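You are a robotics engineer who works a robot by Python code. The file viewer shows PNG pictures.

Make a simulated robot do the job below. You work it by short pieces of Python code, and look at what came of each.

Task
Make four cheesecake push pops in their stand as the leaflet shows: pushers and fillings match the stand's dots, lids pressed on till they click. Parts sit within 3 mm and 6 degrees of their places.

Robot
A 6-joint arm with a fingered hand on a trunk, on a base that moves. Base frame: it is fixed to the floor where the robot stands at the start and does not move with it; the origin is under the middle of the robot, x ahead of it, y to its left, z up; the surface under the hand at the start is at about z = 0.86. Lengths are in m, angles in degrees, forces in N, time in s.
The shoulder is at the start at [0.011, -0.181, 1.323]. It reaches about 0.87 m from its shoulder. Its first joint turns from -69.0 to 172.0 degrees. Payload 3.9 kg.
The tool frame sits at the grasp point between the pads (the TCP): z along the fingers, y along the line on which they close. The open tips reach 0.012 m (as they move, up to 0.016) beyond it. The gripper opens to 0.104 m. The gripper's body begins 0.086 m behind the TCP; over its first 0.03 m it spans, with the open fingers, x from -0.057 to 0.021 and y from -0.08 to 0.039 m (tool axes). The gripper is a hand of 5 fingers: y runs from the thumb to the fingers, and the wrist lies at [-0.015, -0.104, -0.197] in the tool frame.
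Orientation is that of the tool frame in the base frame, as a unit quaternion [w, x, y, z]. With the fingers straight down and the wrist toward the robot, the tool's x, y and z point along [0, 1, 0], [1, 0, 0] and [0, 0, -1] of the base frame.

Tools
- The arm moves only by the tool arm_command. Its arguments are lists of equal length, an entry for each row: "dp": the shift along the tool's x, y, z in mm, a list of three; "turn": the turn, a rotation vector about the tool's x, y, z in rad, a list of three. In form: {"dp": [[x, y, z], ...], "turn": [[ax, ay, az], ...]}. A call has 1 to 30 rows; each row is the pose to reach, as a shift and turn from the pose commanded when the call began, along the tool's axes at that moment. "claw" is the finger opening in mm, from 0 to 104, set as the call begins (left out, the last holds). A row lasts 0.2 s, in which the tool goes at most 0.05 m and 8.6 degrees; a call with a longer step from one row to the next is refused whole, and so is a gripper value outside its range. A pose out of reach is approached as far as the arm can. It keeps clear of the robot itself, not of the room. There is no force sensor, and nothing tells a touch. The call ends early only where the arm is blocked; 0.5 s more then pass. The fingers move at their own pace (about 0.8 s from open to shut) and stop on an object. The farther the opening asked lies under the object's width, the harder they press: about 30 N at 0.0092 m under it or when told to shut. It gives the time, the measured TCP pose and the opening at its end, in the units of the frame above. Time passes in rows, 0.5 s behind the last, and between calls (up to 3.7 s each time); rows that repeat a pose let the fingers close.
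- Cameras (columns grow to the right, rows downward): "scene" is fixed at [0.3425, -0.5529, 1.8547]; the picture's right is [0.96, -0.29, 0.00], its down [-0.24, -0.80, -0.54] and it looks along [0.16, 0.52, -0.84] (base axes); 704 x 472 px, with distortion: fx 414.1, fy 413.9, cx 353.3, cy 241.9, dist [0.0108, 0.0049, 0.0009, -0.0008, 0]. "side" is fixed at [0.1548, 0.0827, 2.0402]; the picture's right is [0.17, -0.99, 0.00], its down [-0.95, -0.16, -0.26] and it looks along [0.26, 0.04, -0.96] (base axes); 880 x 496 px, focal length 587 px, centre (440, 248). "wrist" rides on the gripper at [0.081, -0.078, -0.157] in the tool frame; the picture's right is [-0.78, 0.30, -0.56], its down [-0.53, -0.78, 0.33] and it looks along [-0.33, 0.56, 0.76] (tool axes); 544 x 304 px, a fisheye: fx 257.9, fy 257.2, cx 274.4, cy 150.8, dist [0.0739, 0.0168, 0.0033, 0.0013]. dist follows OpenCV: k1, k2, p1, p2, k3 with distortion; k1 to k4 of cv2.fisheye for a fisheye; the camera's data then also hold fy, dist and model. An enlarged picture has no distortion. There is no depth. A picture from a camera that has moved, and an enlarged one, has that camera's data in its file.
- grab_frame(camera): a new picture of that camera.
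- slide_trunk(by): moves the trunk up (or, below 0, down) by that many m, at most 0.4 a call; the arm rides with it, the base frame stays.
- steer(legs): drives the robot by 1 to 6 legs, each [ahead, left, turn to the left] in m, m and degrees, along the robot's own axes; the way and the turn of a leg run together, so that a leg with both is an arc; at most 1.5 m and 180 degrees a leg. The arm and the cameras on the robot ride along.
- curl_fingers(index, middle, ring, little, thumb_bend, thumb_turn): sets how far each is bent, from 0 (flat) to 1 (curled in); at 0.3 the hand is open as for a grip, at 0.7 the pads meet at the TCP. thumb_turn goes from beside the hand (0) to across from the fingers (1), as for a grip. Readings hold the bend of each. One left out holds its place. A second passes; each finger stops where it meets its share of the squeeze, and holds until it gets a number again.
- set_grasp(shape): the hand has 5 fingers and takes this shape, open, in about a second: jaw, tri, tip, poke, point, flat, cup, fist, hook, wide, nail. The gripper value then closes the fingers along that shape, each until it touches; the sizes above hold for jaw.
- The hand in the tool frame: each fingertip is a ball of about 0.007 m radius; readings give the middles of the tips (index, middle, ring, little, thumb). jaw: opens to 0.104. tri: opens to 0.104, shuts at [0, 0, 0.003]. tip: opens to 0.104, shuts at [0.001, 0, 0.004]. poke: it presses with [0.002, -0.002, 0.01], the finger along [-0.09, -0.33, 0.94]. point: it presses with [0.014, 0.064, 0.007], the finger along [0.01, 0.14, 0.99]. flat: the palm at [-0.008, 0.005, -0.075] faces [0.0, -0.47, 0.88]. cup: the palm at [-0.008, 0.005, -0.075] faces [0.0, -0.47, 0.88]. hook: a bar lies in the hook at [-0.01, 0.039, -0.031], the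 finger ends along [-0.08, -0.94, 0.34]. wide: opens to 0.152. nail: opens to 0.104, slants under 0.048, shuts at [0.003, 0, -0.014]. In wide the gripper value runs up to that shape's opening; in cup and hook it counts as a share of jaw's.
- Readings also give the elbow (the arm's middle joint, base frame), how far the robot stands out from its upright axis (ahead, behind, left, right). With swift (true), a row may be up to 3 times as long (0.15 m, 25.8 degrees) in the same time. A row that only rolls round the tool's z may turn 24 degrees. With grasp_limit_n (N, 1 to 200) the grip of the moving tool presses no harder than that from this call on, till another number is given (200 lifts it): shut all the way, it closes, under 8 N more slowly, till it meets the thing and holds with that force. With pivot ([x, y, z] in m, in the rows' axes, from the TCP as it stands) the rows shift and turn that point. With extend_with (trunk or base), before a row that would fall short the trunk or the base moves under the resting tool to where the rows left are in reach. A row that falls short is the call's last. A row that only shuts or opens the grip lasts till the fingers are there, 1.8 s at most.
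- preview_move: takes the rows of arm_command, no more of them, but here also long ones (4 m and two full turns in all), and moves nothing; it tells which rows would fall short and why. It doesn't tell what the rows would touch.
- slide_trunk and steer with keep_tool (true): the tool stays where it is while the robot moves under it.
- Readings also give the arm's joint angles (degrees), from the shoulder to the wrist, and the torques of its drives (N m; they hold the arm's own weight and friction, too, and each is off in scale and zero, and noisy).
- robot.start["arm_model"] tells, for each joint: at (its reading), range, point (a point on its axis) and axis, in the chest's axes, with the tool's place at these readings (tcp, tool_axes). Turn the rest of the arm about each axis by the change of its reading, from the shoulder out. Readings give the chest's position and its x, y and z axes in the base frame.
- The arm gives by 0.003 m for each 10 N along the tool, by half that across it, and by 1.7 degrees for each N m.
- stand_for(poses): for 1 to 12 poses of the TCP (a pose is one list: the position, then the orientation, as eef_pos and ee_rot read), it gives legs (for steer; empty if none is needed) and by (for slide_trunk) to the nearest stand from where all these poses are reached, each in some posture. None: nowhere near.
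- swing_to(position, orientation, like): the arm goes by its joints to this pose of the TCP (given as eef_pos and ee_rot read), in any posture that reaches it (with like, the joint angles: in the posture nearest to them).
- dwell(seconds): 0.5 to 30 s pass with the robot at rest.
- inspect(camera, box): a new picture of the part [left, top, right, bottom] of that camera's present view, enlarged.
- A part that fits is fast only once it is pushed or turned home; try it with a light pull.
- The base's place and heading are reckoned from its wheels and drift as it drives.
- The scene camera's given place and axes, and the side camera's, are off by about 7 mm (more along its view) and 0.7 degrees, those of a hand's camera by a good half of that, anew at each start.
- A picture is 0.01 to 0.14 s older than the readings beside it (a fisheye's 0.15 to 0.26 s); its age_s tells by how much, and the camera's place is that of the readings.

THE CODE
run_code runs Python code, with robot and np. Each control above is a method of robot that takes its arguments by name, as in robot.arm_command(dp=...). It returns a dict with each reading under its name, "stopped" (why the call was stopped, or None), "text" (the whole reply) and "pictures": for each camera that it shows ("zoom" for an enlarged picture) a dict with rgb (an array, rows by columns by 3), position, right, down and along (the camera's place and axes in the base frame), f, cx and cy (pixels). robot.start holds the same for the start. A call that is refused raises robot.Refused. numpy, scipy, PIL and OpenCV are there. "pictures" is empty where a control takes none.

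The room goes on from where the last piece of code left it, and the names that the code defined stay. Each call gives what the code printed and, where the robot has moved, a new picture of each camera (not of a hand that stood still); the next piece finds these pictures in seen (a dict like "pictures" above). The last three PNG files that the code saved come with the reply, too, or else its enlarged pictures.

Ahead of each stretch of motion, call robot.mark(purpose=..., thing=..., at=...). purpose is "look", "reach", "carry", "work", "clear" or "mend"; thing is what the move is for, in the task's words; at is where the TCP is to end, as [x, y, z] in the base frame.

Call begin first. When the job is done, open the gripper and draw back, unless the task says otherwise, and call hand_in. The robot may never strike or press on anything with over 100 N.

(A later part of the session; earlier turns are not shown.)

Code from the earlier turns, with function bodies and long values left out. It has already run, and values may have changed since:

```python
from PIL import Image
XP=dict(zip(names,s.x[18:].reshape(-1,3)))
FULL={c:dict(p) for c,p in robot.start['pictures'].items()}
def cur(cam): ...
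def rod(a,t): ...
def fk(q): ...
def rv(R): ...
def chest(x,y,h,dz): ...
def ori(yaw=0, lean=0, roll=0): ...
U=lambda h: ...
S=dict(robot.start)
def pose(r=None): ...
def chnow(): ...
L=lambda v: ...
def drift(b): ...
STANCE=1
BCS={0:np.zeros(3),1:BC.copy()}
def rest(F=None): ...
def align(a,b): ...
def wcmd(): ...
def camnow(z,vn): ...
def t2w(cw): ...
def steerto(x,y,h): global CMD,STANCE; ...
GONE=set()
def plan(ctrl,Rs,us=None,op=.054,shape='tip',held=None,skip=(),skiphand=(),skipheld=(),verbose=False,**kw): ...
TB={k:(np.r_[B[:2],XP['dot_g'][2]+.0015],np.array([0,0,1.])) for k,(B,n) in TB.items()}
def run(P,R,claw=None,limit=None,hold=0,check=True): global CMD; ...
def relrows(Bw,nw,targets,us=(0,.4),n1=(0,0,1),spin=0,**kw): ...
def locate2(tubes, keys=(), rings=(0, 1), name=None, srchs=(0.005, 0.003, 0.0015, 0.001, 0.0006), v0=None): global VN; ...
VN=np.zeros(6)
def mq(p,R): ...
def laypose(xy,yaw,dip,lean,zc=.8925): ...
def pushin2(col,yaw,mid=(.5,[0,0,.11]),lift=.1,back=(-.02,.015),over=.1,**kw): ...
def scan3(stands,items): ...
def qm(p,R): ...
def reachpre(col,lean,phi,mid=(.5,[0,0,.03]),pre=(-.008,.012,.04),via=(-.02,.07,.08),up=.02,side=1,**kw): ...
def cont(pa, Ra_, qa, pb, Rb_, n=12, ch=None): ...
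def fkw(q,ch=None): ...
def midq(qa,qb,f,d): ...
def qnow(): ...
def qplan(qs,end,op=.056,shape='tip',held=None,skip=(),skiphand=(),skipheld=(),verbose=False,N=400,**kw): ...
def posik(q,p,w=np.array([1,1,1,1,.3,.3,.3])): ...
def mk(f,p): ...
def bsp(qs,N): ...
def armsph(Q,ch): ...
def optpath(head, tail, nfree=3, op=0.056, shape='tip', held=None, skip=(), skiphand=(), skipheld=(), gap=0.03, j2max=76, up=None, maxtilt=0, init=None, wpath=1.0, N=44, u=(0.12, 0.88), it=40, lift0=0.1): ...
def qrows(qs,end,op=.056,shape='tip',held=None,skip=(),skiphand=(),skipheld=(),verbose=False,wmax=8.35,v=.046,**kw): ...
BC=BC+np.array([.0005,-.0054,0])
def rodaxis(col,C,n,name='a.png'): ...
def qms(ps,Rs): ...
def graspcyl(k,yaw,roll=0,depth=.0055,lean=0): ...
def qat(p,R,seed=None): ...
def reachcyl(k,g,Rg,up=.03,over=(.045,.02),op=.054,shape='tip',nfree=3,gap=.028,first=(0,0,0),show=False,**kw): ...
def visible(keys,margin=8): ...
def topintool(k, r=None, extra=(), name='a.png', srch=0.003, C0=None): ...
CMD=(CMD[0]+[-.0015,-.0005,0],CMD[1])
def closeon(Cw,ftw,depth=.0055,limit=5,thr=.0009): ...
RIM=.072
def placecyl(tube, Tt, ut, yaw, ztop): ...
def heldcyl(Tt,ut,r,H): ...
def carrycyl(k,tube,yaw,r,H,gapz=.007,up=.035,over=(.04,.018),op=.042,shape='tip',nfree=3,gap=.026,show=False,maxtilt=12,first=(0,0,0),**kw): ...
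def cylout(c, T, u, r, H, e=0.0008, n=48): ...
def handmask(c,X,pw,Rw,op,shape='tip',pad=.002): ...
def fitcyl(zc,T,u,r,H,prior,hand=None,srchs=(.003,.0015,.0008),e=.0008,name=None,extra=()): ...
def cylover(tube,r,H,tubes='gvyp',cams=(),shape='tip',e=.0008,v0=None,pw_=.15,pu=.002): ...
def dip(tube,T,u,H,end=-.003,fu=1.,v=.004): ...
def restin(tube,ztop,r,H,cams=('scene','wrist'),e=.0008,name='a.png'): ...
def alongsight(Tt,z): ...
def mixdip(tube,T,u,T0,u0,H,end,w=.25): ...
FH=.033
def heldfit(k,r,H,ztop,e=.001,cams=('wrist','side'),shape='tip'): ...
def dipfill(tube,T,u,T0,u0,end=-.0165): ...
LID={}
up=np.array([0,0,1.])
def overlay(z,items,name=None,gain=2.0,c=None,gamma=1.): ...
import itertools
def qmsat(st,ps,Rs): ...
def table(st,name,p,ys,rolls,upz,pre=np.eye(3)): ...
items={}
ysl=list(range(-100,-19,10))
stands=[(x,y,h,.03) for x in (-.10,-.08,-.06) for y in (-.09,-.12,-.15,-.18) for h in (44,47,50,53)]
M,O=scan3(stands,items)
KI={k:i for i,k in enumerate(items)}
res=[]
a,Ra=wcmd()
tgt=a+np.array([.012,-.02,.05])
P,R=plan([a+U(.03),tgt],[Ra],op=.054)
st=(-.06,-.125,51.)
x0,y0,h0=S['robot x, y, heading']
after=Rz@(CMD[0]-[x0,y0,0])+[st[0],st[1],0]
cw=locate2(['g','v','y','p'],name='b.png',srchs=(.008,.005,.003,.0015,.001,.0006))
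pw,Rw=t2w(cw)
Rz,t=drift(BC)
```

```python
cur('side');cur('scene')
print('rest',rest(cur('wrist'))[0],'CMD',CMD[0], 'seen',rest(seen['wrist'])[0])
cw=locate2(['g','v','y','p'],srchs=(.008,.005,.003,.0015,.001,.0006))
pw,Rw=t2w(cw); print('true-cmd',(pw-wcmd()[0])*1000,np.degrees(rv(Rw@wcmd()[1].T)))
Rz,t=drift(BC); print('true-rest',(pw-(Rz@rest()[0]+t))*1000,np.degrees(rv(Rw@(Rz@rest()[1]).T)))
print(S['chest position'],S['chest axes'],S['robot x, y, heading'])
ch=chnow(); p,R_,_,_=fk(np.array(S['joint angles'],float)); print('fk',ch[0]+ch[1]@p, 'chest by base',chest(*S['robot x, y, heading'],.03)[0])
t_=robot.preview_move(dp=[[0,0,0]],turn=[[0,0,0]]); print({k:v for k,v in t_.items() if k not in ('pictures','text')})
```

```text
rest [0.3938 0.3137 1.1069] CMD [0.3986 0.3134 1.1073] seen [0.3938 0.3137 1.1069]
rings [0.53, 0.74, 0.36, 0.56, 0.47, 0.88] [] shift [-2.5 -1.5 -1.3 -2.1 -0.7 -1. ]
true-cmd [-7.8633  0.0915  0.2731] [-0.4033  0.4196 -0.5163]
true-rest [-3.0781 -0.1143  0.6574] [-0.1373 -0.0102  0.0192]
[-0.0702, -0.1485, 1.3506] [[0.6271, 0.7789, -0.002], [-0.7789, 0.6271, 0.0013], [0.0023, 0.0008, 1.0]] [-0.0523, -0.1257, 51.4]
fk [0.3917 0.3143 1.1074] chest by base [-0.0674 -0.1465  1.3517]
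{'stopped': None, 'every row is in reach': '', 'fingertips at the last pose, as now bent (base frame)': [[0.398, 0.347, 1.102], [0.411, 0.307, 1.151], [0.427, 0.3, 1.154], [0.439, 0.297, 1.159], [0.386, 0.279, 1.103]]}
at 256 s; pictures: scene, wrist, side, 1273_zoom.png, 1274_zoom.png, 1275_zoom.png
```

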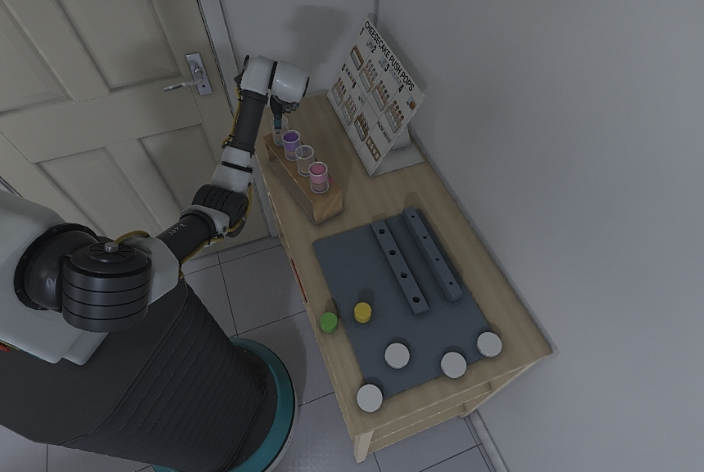

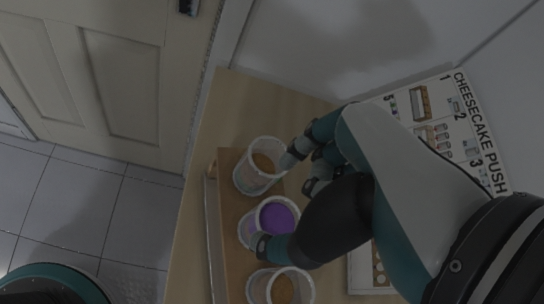

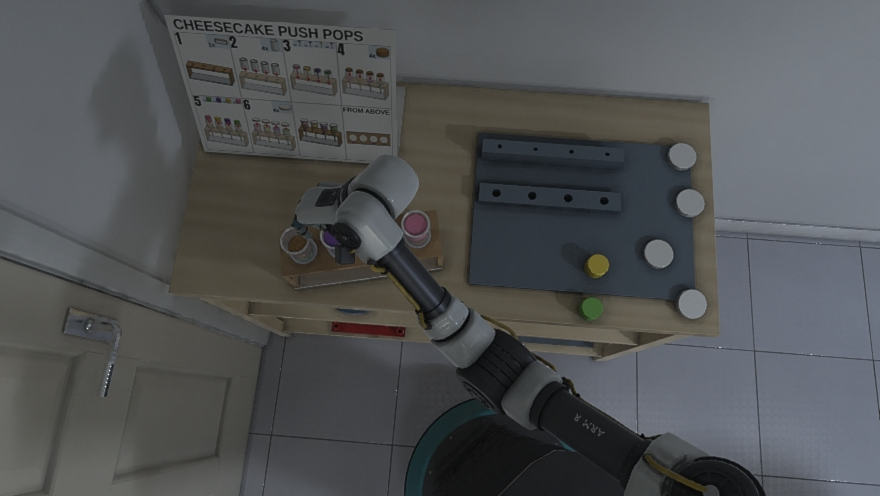

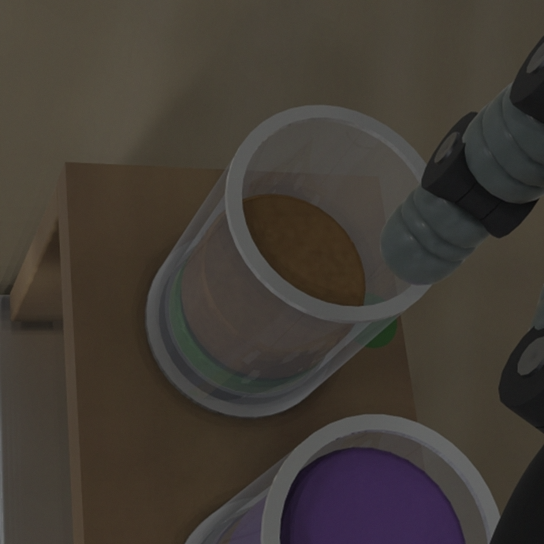

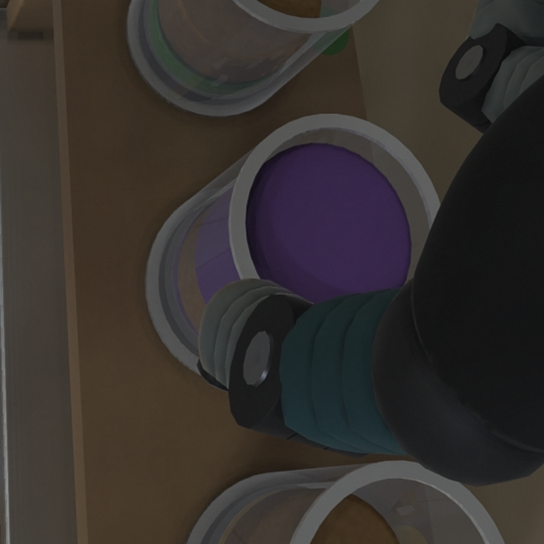

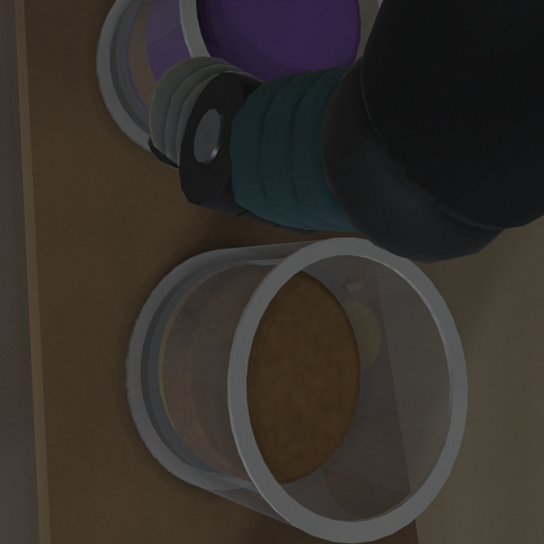

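```python
CMD=(np.array([.3932,.3136,1.1073]),CMD[1]); BC=BC+np.array([-.0037,.0003,0]); BCS[STANCE]=BC.copy(); ch=chnow()
print((pw-wcmd()[0])*1000)
for r in (0,10):
    ys=list(range(-40,11,10)); p=XP['fill_y']-U(.002); q,m=qms([p]*len(ys),[ori(y,0,r) for y in ys]); q2,m2=qms([p+U(.05)]*len(ys),[ori(y,0,r) for y in ys]); print(r,dict(zip(ys,np.minimum(m,m2).round())))
g,Rg=graspcyl('fill_y',-15,roll=0,depth=.006); g=g+np.array([.001,.0008,0])
P,R=reachcyl('fill_y',g,Rg,op=.06,up=.004,first=(.01,-.03,0),show=True,nfree=3,over=(.04,.018))
```

```text
[ 1.189  -0.3579  0.241 ]
0 {-40: np.float64(6.0), -30: np.float64(13.0), -20: np.float64(20.0), -10: np.float64(18.0), 0: np.float64(-99.0), 10: np.float64(-99.0)}
10 {-40: np.float64(16.0), -30: np.float64(18.0), -20: np.float64(-99.0), -10: np.float64(-99.0), 0: np.float64(-99.0), 10: np.float64(-99.0)}
rows 21 margin 15.1 step 10.9 j2 max 45 end [-24.  38. 116.  -2. -82.  86.]
  clear [(8, 'hand', 'fill_y', 'row 17', 'sph 11'), (19, 'hand', 'tray', 'row 20', 'sph 0'), (26, 'hand', 'fill_g', 'row 20', 'sph 11'), (28, 'hand', 'tube p', 'row 6', 'sph 0')]
[[ 396  306 1108   49   -8   79   19  -96  -13]
 [ 404  291 1108   47   -6   82   19  -97  -11]
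 [ 415  269 1106   45   -4   87   20  -99   -8]
 [ 428  240 1102   41   -1   93   19  -99   -3]
 [ 441  206 1096   36    2   99   19 -100    3]
 [ 453  170 1090   32    6  105   17 -100   10]
 [ 462  132 1082   26   10  111   16 -100   18]
 [ 470   92 1072   21   15  116   14  -99   25]
 [ 477   51 1060   15   19  120   12  -99   33]
 [ 483   10 1047    9   24  123   10  -98   41]
 [ 486  -31 1032    2   30  125    8  -97   50]
 [ 489  -72 1014   -5   35  127    6  -96   60]
 [ 490 -110  991  -13   40  126    5  -93   71]
 [ 490 -142  967  -20   44  125    4  -90   81]
 [ 489 -166  945  -24   45  123    4  -88   87]
 [ 488 -179  925  -26   43  120    1  -85   89]
 [ 488 -181  909  -25   40  117   -1  -84   87]
 [ 487 -181  902  -25   39  116   -2  -83   86]
 [ 487 -181  901  -24   38  116   -2  -83   86]
 [ 487 -181  900  -24   38  116   -2  -82   86]
 [ 487 -181  900  -24   38  116   -2  -82   86]]
(True, 'every row is in reach')
at 256 s; pictures: scene, wrist, side
```

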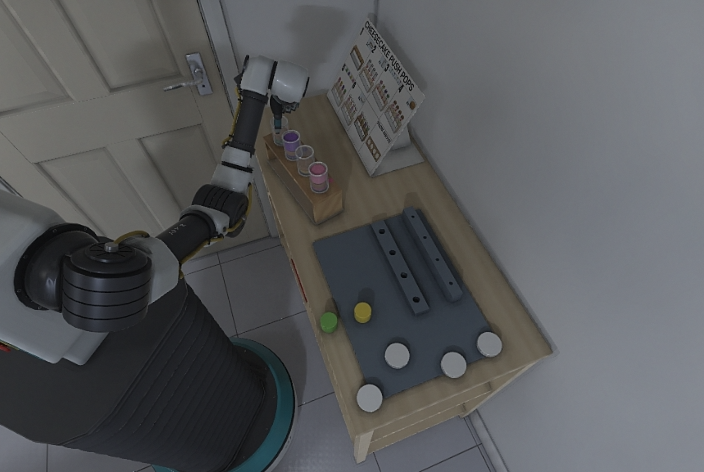

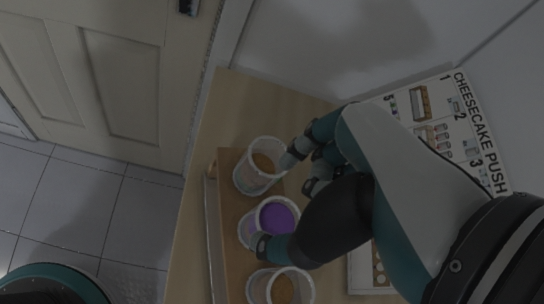

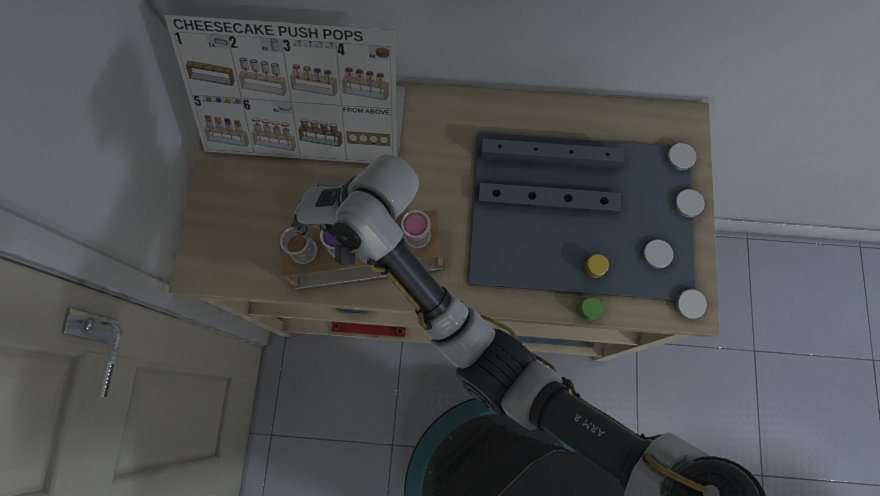

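```python
g,Rg=graspcyl('fill_y',-20,roll=0,depth=.006); g=g+np.array([.001,.0008,0])
P,R=reachcyl('fill_y',g,Rg,op=.06,up=.004,first=(.01,-.03,0),nfree=3,over=(.04,.018))
robot.mark(purpose='reach',thing='yellow filling',at=L(g))
run(P,R,claw=60)
Tt,ut,Cw,ftw=topintool('fill_y',srch=.006)
```

```text
rows 21 margin 14.5 step 9.5 j2 max 41 end [-22.  36. 115.  -4. -86.  87.]
  clear [(8, 'hand', 'fill_y', 'row 17', 'sph 11'), (19, 'hand', 'tray', 'row 20', 'sph 0'), (27, 'hand', 'fill_g', 'row 20', 'sph 11'), (31, 'hand', 'tube p', 'row 6', 'sph 0')]
(True, 'every row is in reach')
rows 21 margin 14.5 step 9.5 every row is in reach
off mm [-7.382  -1.6866  1.5057] deg [-0.3561  0.3101 -0.5052]
t 261.3 pos [ 0.4799 -0.1826  0.9019] z [-0.0054 -0.0062 -1.    ] yaw -20.7 open 0.0593 q [-21.5, 33.9, 0.0, 116.2, -5.8, -88.7, 86.2] base [-0.0521, -0.1258, 51.4]
located by [('rb3', 1.0), ('rb4', 0.63)] shift [ 4.  -1.2  1.  -0.1  0.   1. ] res 1.9
side [-5.2 -6.   0. ] 0.23; scene [-4.3 -0.   0. ] 0.3; wrist [-0.2 -0.3  0. ] 0.75 dia 42.2 true-cmd [-3.9 -4.3  2.8]
top in tool [3.9566 0.4775 0.2408] tips below top [4.0361 2.5121] mid of tips - centre [-2.4464 -3.283 ] tilt [-0.374   0.3237 -0.5648]
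at 261 s; pictures: scene, wrist, side, a.png
```

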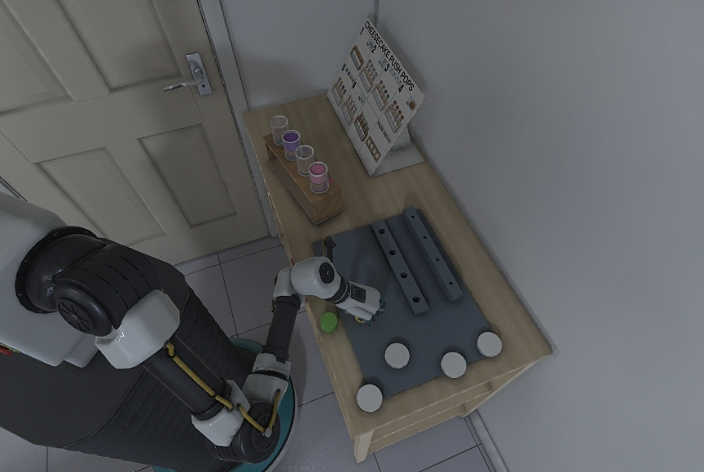

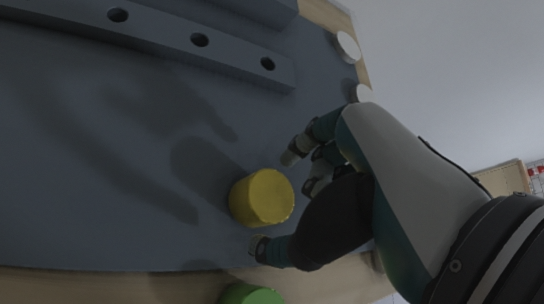

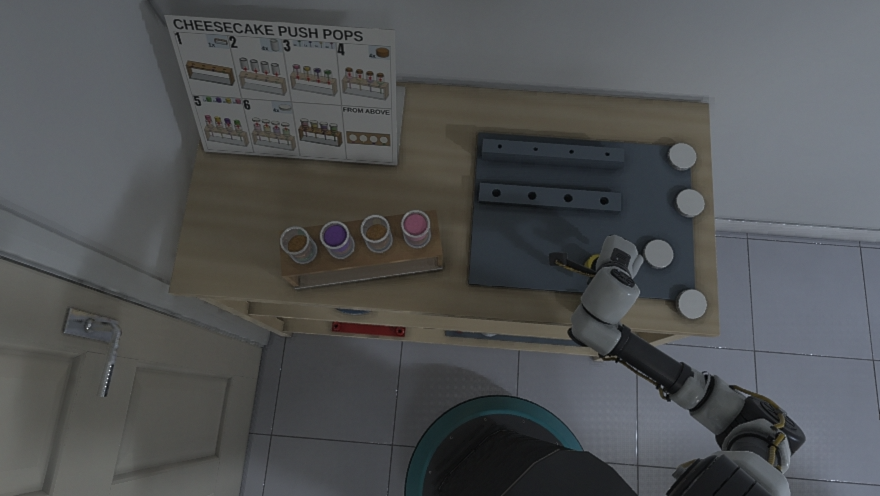

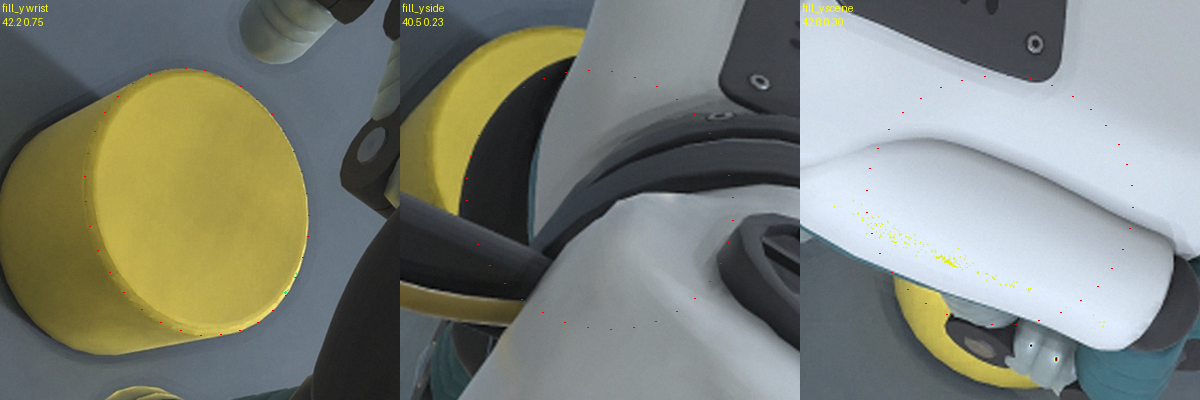

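```python
d=np.r_[(Cw-ftw.mean(0))[:2],(Cw[2]-.0058-ftw[:,2].mean())]; print(d*1000)
run(np.array([CMD[0]+d*.8,CMD[0]+d*.97,CMD[0]+d]),np.array([CMD[1]]*3),claw=50)
Tt,ut,Cw,ftw=topintool('fill_y',srch=.004)
```

```text
[ 2.4464  3.283  -2.5259]
rows 3 margin 28.3 step 0.2 every row is in reach
off mm [-6.5284 -1.8697  1.7316] deg [-0.2907  0.2163 -0.5995]
t 262.3 pos [ 0.4832 -0.1795  0.8996] z [-0.0038 -0.0051 -1.    ] yaw -20.8 open 0.0493 q [-20.3, 32.8, 0.0, 115.1, -6.4, -88.5, 85.2] base [-0.0521, -0.1258, 51.4]
located by [('rb3', 1.0), ('rb4', 1.0)] shift [ 0.  -2.4  0.5  0.4 -0.1  0.1] res 0.4
side [-0.2 -2.5  0. ] 0.31; scene [ 3.4 -4.   0. ] 0.27; wrist [-0.3 -0.3  0. ] 0.7 dia 42.2 true-cmd [-3.5 -1.9  1.9]
top in tool [-2.4411 -0.4056 -3.0979] tips below top [6.8661 5.6627] mid of tips - centre [0.463  2.3861] tilt [-0.3474  0.2372 -0.5869]
at 262 s; pictures: scene, wrist, side, a.png
```

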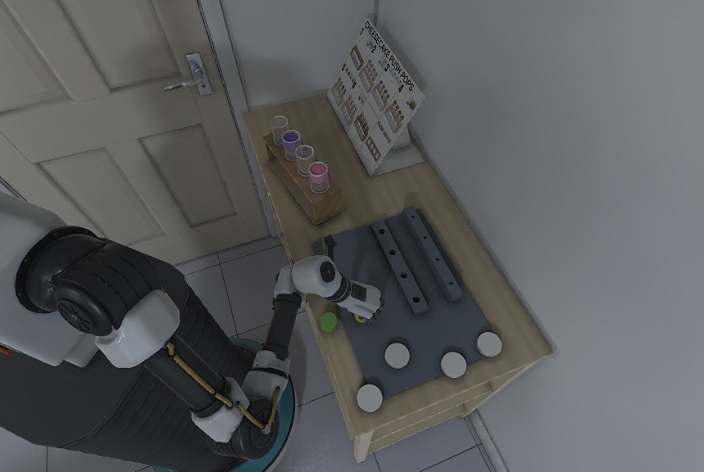

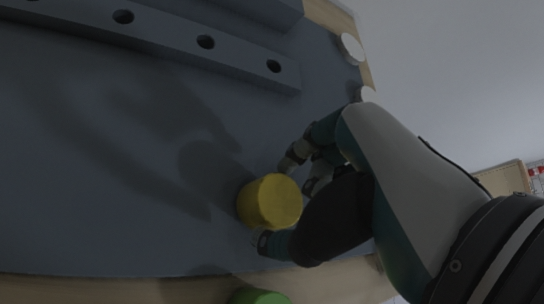

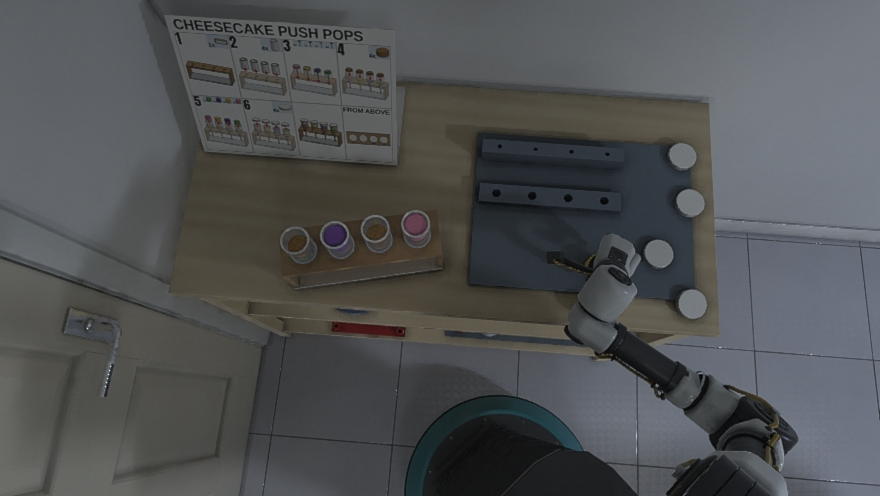

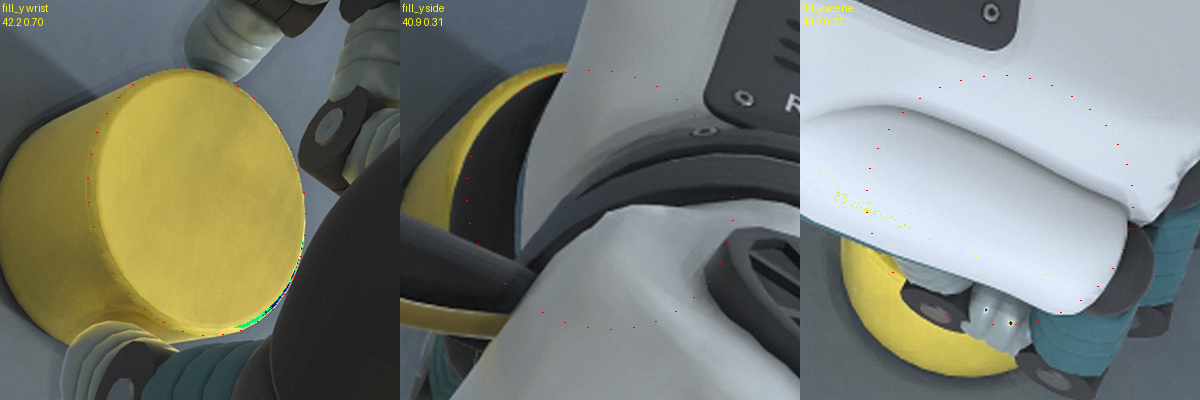

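```python
d=np.array([-.0003,-.0014,0])
run(np.array([CMD[0]+d*.85,CMD[0]+d]),np.array([CMD[1]]*2),claw=0,limit=5,hold=3); print(S['fingertips'],S['bend'])
Tt,ut,Cw,ftw=topintool('fill_y')
Tt,ut=heldfit('fill_y',.021,FH,.9039,cams=('wrist',))
P,R,b=carrycyl('fill_y','y',72,.021,FH,up=.035,nfree=3,show=True,over=(.035,.016),maxtilt=6)
```

```text
rows 5 margin 28.4 step 0.1 every row is in reach
off mm [-7.7284 -1.3697  0.1316] deg [-0.2907  0.2163 -0.5995]
t 263.9 pos [ 0.4817 -0.1804  0.898 ] z [-0.0038 -0.0051 -1.    ] yaw -20.8 open 0.036 q [-20.9, 33.4, 0.0, 115.4, -6.0, -88.3, 85.7] base [-0.0521, -0.1258, 51.4]
[[0.0004, 0.0247, 0.004], [-0.0082, -0.0028, -0.0544], [-0.0251, -0.0064, -0.062], [-0.0358, -0.0077, -0.0672], [0.0001, -0.027, 0.0031]] [0.55, 0.97, 0.99, 1.0, 0.56, 1.0]
located by [('rb3', 1.0), ('rb4', 1.0)] shift [ 0.8 -3.1  0.5  0.3  0.1  0.2] res 0.4
side [-2.9 -3.3  0. ] 0.14; scene [-2.3  2.2  0. ] 0.34; wrist [ 0.4 -2.1  0. ] 0.58 dia 42.3 true-cmd [-3.3 -2.6  2.3]
top in tool [-1.8998  0.3819 -2.7516] tips below top [6.8561 5.7731] mid of tips - centre [-0.7176  2.5076] tilt [-0.3973  0.3587 -0.5933]
moved [ 0.5 -1.7  0.1] [-0. -0.] [(46, 0.98)] top in tool [-1.5  0.3 -3.8]
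rows 20 margin 13.9 step 10.8 j2 max 37 end [ 41.  -6.  87.   6. -93. -16.]
  clear [(5, 'held', 'tray', 'row 0', 'sph 14'), (8, 'held', 'tube y', 'row 19', 'sph 10'), (24, 'hand', 'tray', 'row 0', 'sph 0'), (25, 'held', 'tube p', 'row 10', 'sph 19')]
[[ 490 -179  906  -20   35  115   -4  -88   86]
 [ 490 -175  921  -20   37  118   -2  -90   86]
 [ 489 -158  938  -18   37  120   -1  -91   82]
 [ 489 -132  955  -14   35  121    0  -92   75]
 [ 489 -100  974   -9   32  122    0  -93   65]
 [ 489  -65  995   -3   28  123    0  -94   54]
 [ 489  -28 1015    4   23  121    1  -96   43]
 [ 487   11 1035   11   18  119    2  -98   33]
 [ 484   48 1058   18   14  117    3 -100   24]
 [ 481   83 1078   24   10  114    4 -101   16]
 [ 478  121 1091   29    6  109    4 -101    8]
 [ 472  160 1099   34    2  103    5 -100    0]
 [ 465  195 1104   38   -1   97    5  -99   -6]
 [ 456  223 1105   41   -4   92    6  -98  -11]
 [ 449  243 1101   43   -5   89    6  -96  -15]
 [ 446  249 1088   42   -6   87    6  -94  -16]
 [ 446  249 1082   41   -6   87    6  -93  -16]
 [ 446  249 1080   41   -6   87    6  -93  -16]
 [ 446  249 1080   41   -6   87    6  -93  -16]
 [ 446  249 1080   41   -6   87    6  -93  -16]]
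  most tilt 4 (True, 'every row is in reach')
at 264 s; pictures: scene, wrist, side, a.png
```

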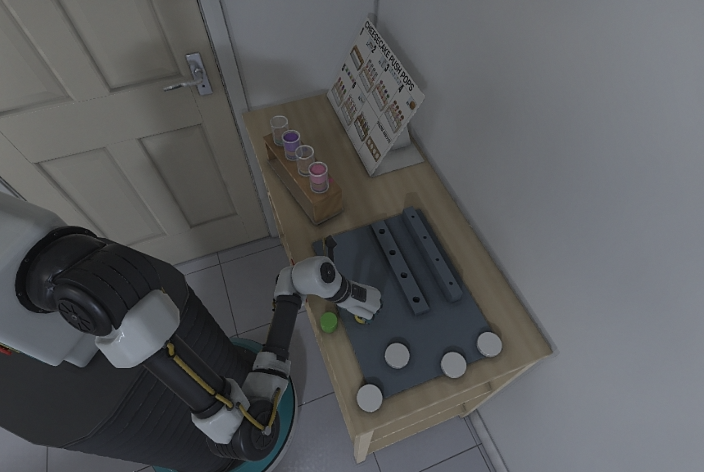

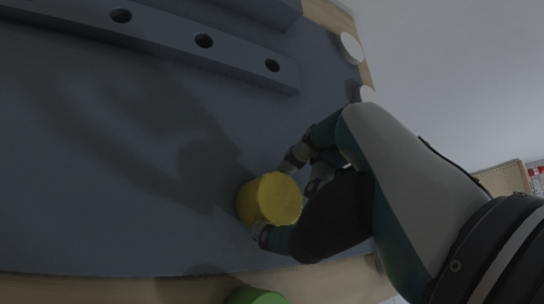

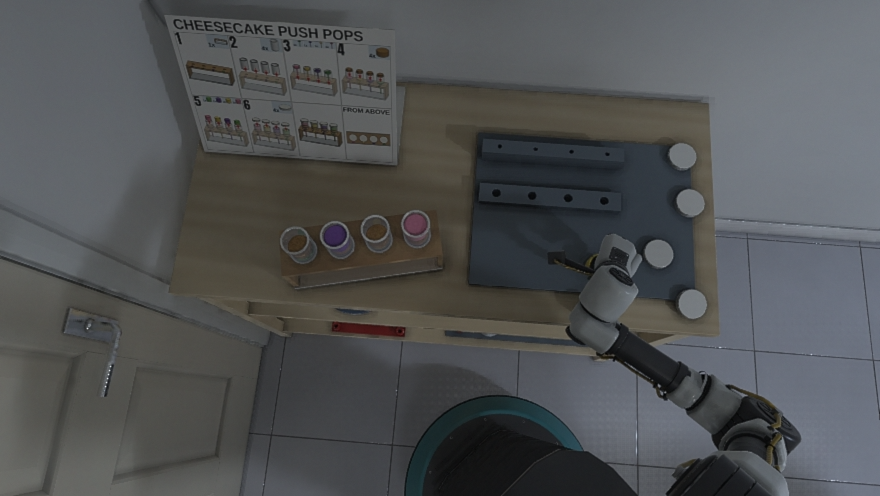

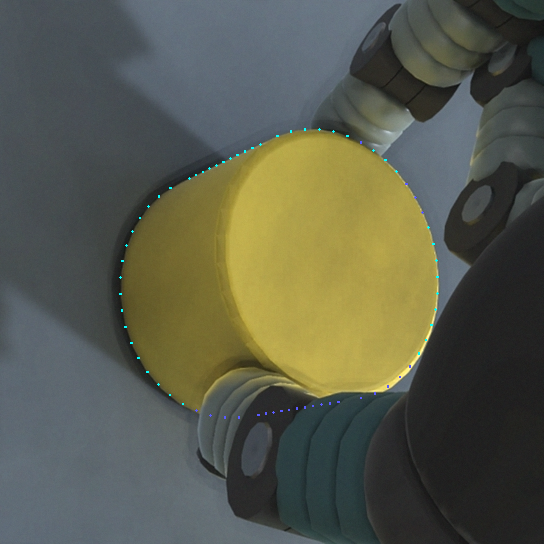

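```python
robot.mark(purpose='carry',thing='yellow filling',at=L(b))
run(P,R); GONE.add('fill_y') if isinstance(GONE,set) else GONE.append('fill_y')
T,u,T0,u0=cylover('y',.021,FH,'gvyp',cams=('side','scene'),e=.001,pw_=.05)
```

```text
rows 20 margin 13.9 step 10.8 every row is in reach
off mm [-0.9182 -1.2839 -1.8019] deg [-0.4625  0.4225 -0.5821]
t 268.7 pos [0.4451 0.2476 1.0779] z [-0.0003 -0.0141 -0.9999] yaw 71.2 open 0.0354 q [40.8, -6.3, 0.0, 87.8, 5.2, -93.7, -15.6] base [-0.0521, -0.1258, 51.4]
rings [0.4, 0.85, 0.54, 0.93, 0.43, 0.39, 0.44, 0.82] [] shift [ 2.6  0.3  3.5 -0.9 -1.3  0.3]
true-cmd [ 4.2 -1.4 -1.5] | as gripped: bottom-rim [ 4.  -1.6  5.5] tilt [0.4 0.5]
fitted: bottom-rim [ 3.4 -2.4  5.7] tilt [0.7 0.7] [(47, 0.91), (24, 0.5), (49, 0.98)] in tool [-1.4 -0.4 -4. ]
at 269 s; pictures: scene, wrist, side, b.png, a.png
```

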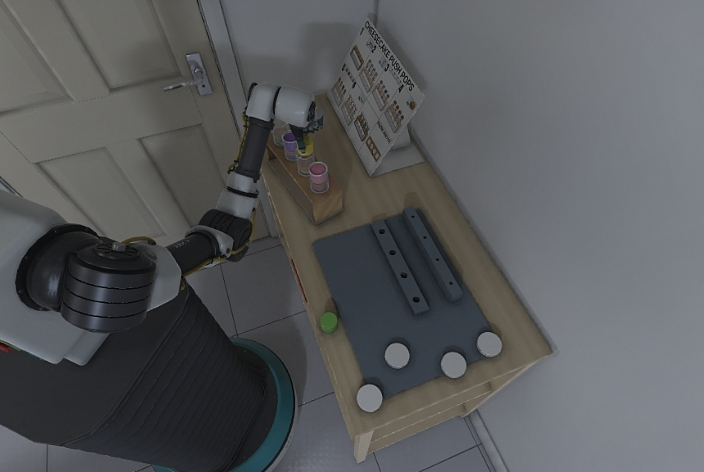

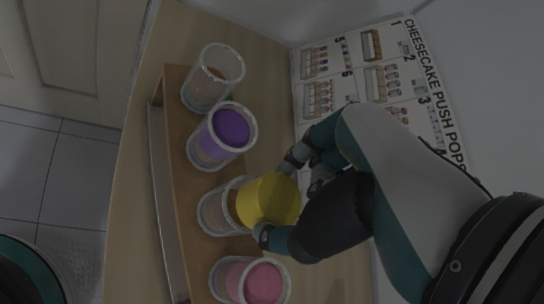

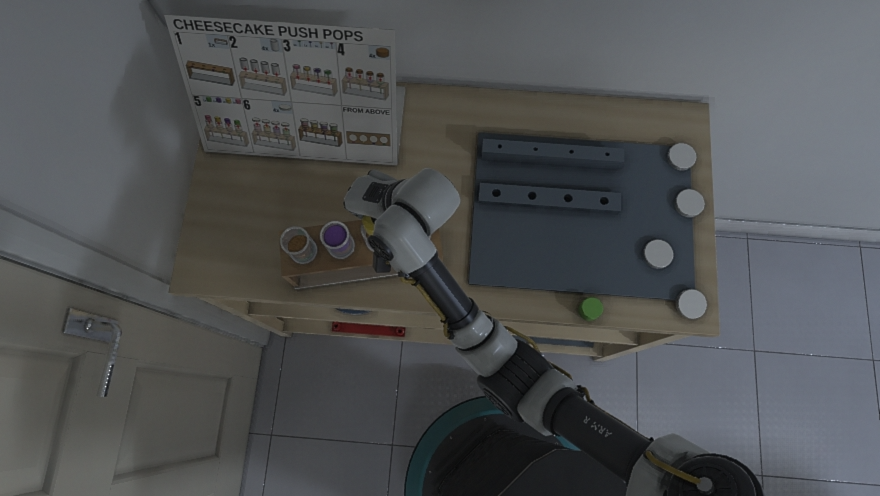

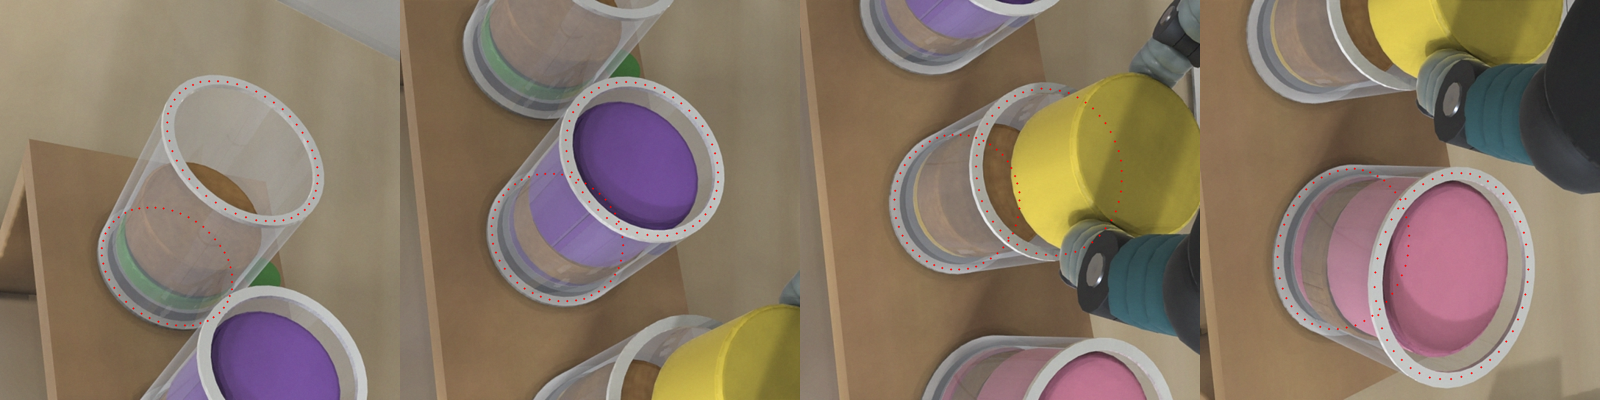

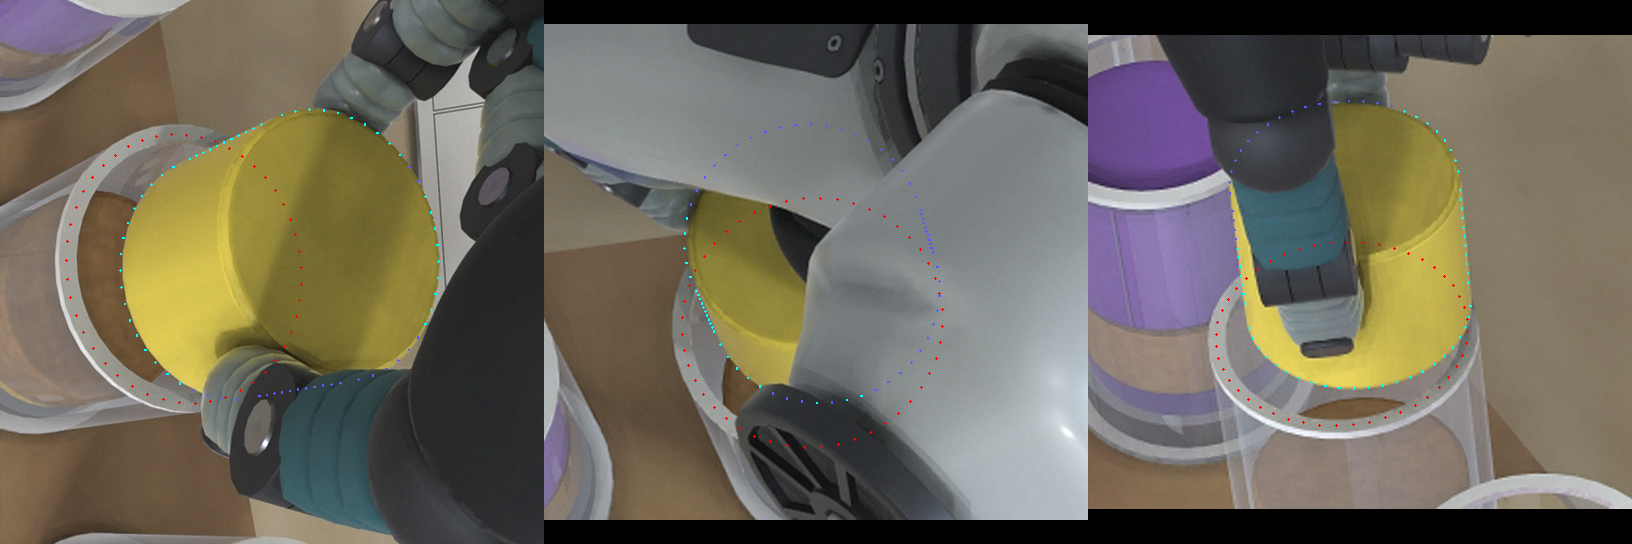

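```python
B=TB['y'][0]; um=u*.8+u0*.2; um/=np.linalg.norm(um); bot=T-u*FH
P,R=relrows(bot,um,[B+U(RIM+.005),B+U(RIM+.0025)],us=(0,.7),v=.003,v0=.003,acc=.002); run(P,R)
pw,Rw=t2w(camnow(FULL['wrist']|{'cam':'wrist'},VN))
Tt=np.array([-.0014,-.0004,-.004])
T,u,T0,u0=cylover('y',.021,FH,'gvyp',cams=('side','scene'),e=.001,pw_=.05,v0=[2.6,.3,3.5,-.9,-1.3,.3])
```

```text
rows 5 margin 16.5 step 0.5 every row is in reach
off mm [ 0.1655 -0.1489 -0.6815] deg [-0.3138  0.4824 -0.5762]
t 269.7 pos [0.4424 0.2508 1.0758] z [ 0.0102  0.0003 -0.9999] yaw 71.2 open 0.0354 q [39.9, -7.1, 0.0, 88.7, 4.4, -92.7, -15.9] base [-0.0521, -0.1258, 51.4]
rings [0.35, 0.83, 0.53, 0.97, 0.4, 0.33, 0.5, 0.85] [] shift [ 3.2  0.8  0.3 -2.8 -1.4  1.3]
true-cmd [ 2.9 -2.1  0.8] | as gripped: bottom-rim [-1.1 -0.5  4.7] tilt [-0.2 -0.3]
fitted: bottom-rim [-1.1 -0.3  4.2] tilt [ 0.4 -0.4] [(47, 1.0), (25, 0.96), (49, 0.94)] in tool [-1.7 -0.1 -3.5]
at 270 s; pictures: scene, wrist, side, b.png, a.png
```

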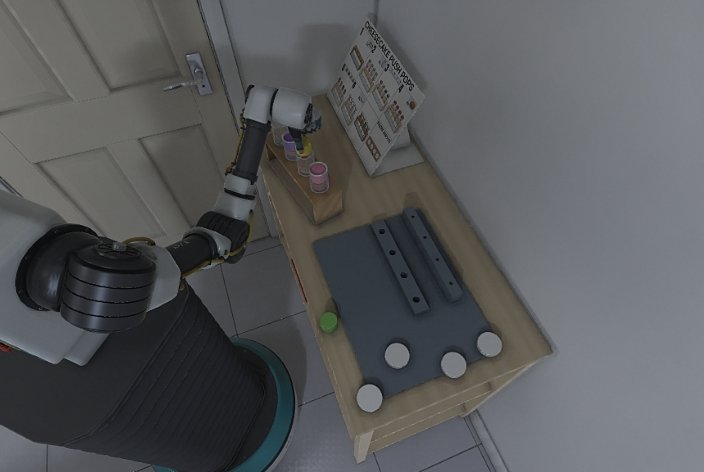

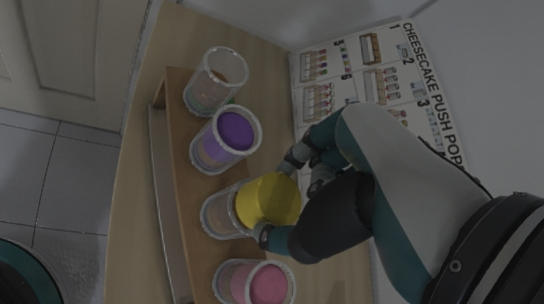

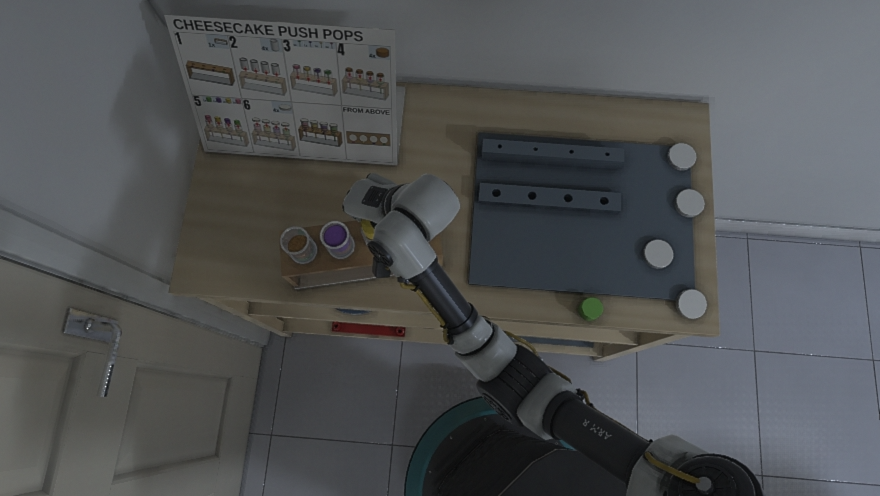

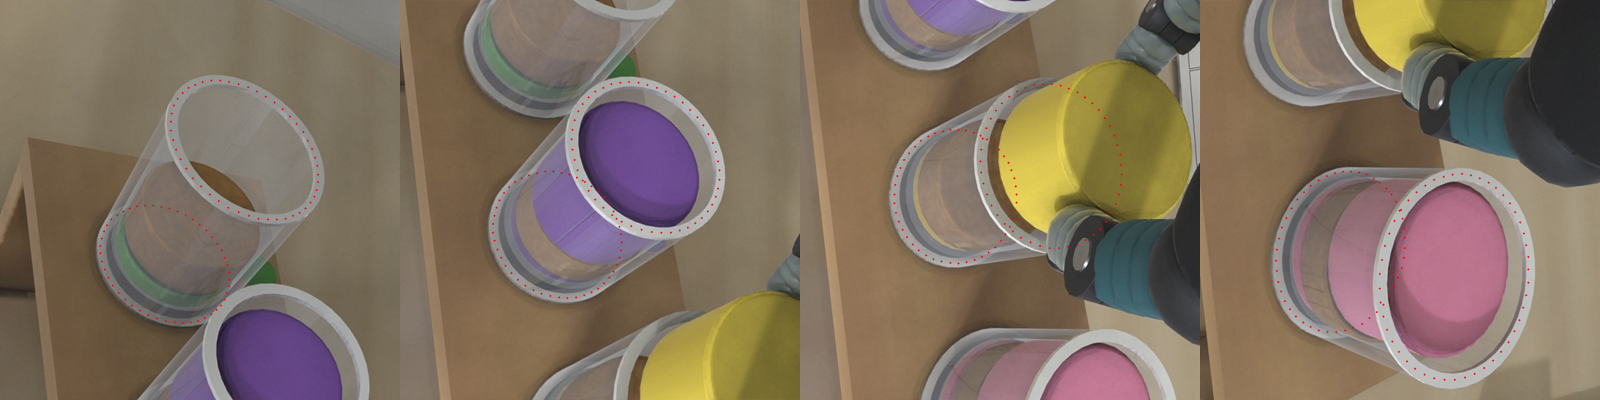

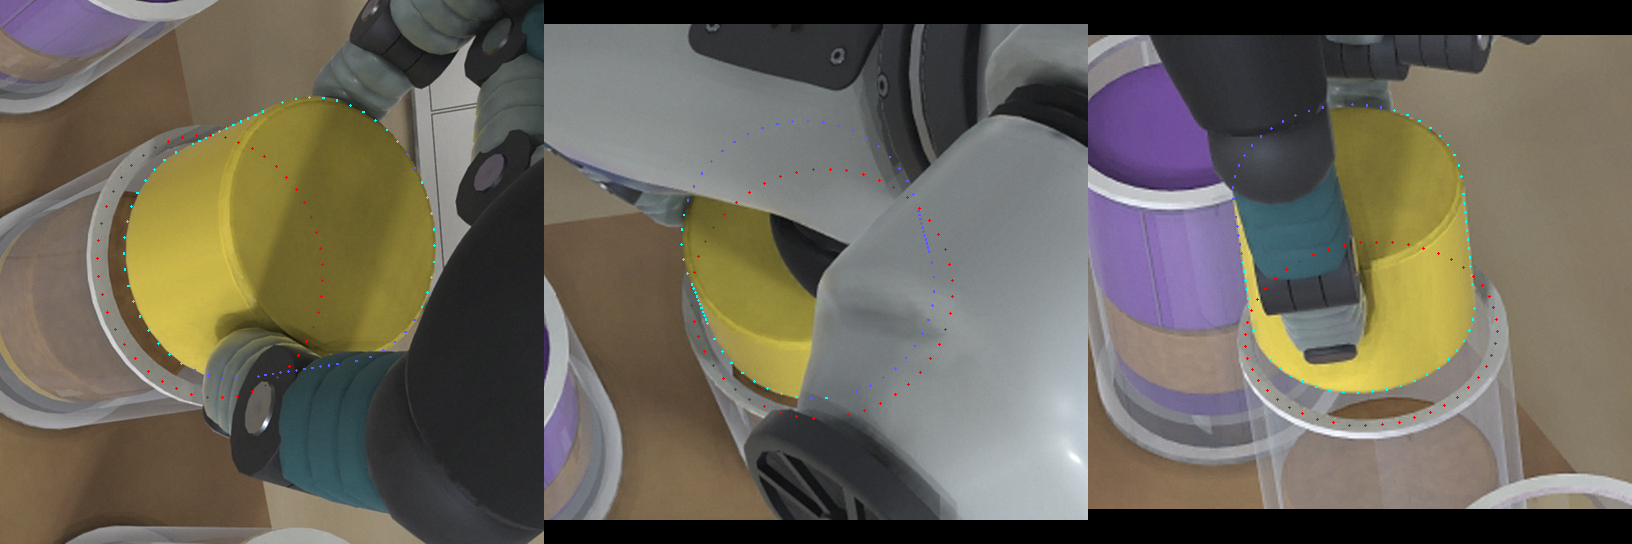

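```python
T,u,T0,u0=cylover('y',.021,FH,'gvyp',cams=('side','scene'),e=.001,pw_=.05,v0=[2.6,.3,1.5,-.9,-1.3,.3]); print(FULL['wrist'].get('age_s'),rest()[0],pose()[0])
Image.new('RGB',(8,8)).save('b.png'); Image.new('RGB',(8,8)).save('a.png')
```

```text
rings [0.36, 0.85, 0.53, 0.97, 0.4, 0.35, 0.5, 0.85] [] shift [ 3.2  0.8  0.3 -2.8 -1.3  1.3]
true-cmd [ 2.9 -2.1  0.8] | as gripped: bottom-rim [-1.1 -0.5  4.7] tilt [-0.2 -0.3]
fitted: bottom-rim [-1.1 -0.3  4.2] tilt [ 0.4 -0.4] [(47, 1.0), (25, 0.96), (49, 0.96)] in tool [-1.7 -0.1 -3.5]
0.251 [0.4423 0.2498 1.0762] [0.4424 0.2508 1.0758]
at 270 s; pictures: b.png, a.png
```

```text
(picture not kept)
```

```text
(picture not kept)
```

```python
robot.mark(purpose='carry',thing='yellow filling',at=L(wcmd()[0]-U(.02)))
dipfill('y',T+[.0002,0,0],u,T0+[.0002,0,0],u0,end=-.0158)
T,u,T0,u0=cylover('y',.021,FH,'gvyp',cams=('side','scene'),e=.001,v0=[2.6,.3,1.5,-.9,-1.3,.3])
```

```text
rows 8 margin 16.4 step 0.7 every row is in reach
off mm [-0.3664 -1.1829 -2.2288] deg [ 0.0083  0.3053 -0.5793]
t 271.4 pos [0.4426 0.2503 1.0541] z [ 0.0181 -0.001  -0.9998] yaw 71.2 open 0.0354 q [38.1, -7.2, 0.0, 87.5, 4.0, -89.7, -16.6] base [-0.0521, -0.1258, 51.4]
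rings [0.47, 0.89, 0.53, 0.88, 0.5, 0.28, 0.42, 0.74] [] shift [ 4.1  1.4  2.  -2.3 -2.7  0.2]
true-cmd [ 2.8 -1.7  0.9] | as gripped: bottom-rim [ -0.2   0.3 -15.3] tilt [-0.6 -0.2]
fitted: bottom-rim [  2.6   1.7 -16.8] tilt [-6.3 -3.5] [(46, 0.35), (24, 0.79), (43, 0.53)] in tool [-1.1 -1.1 -2.3]
at 271 s; pictures: scene, wrist, side, b.png, a.png
```

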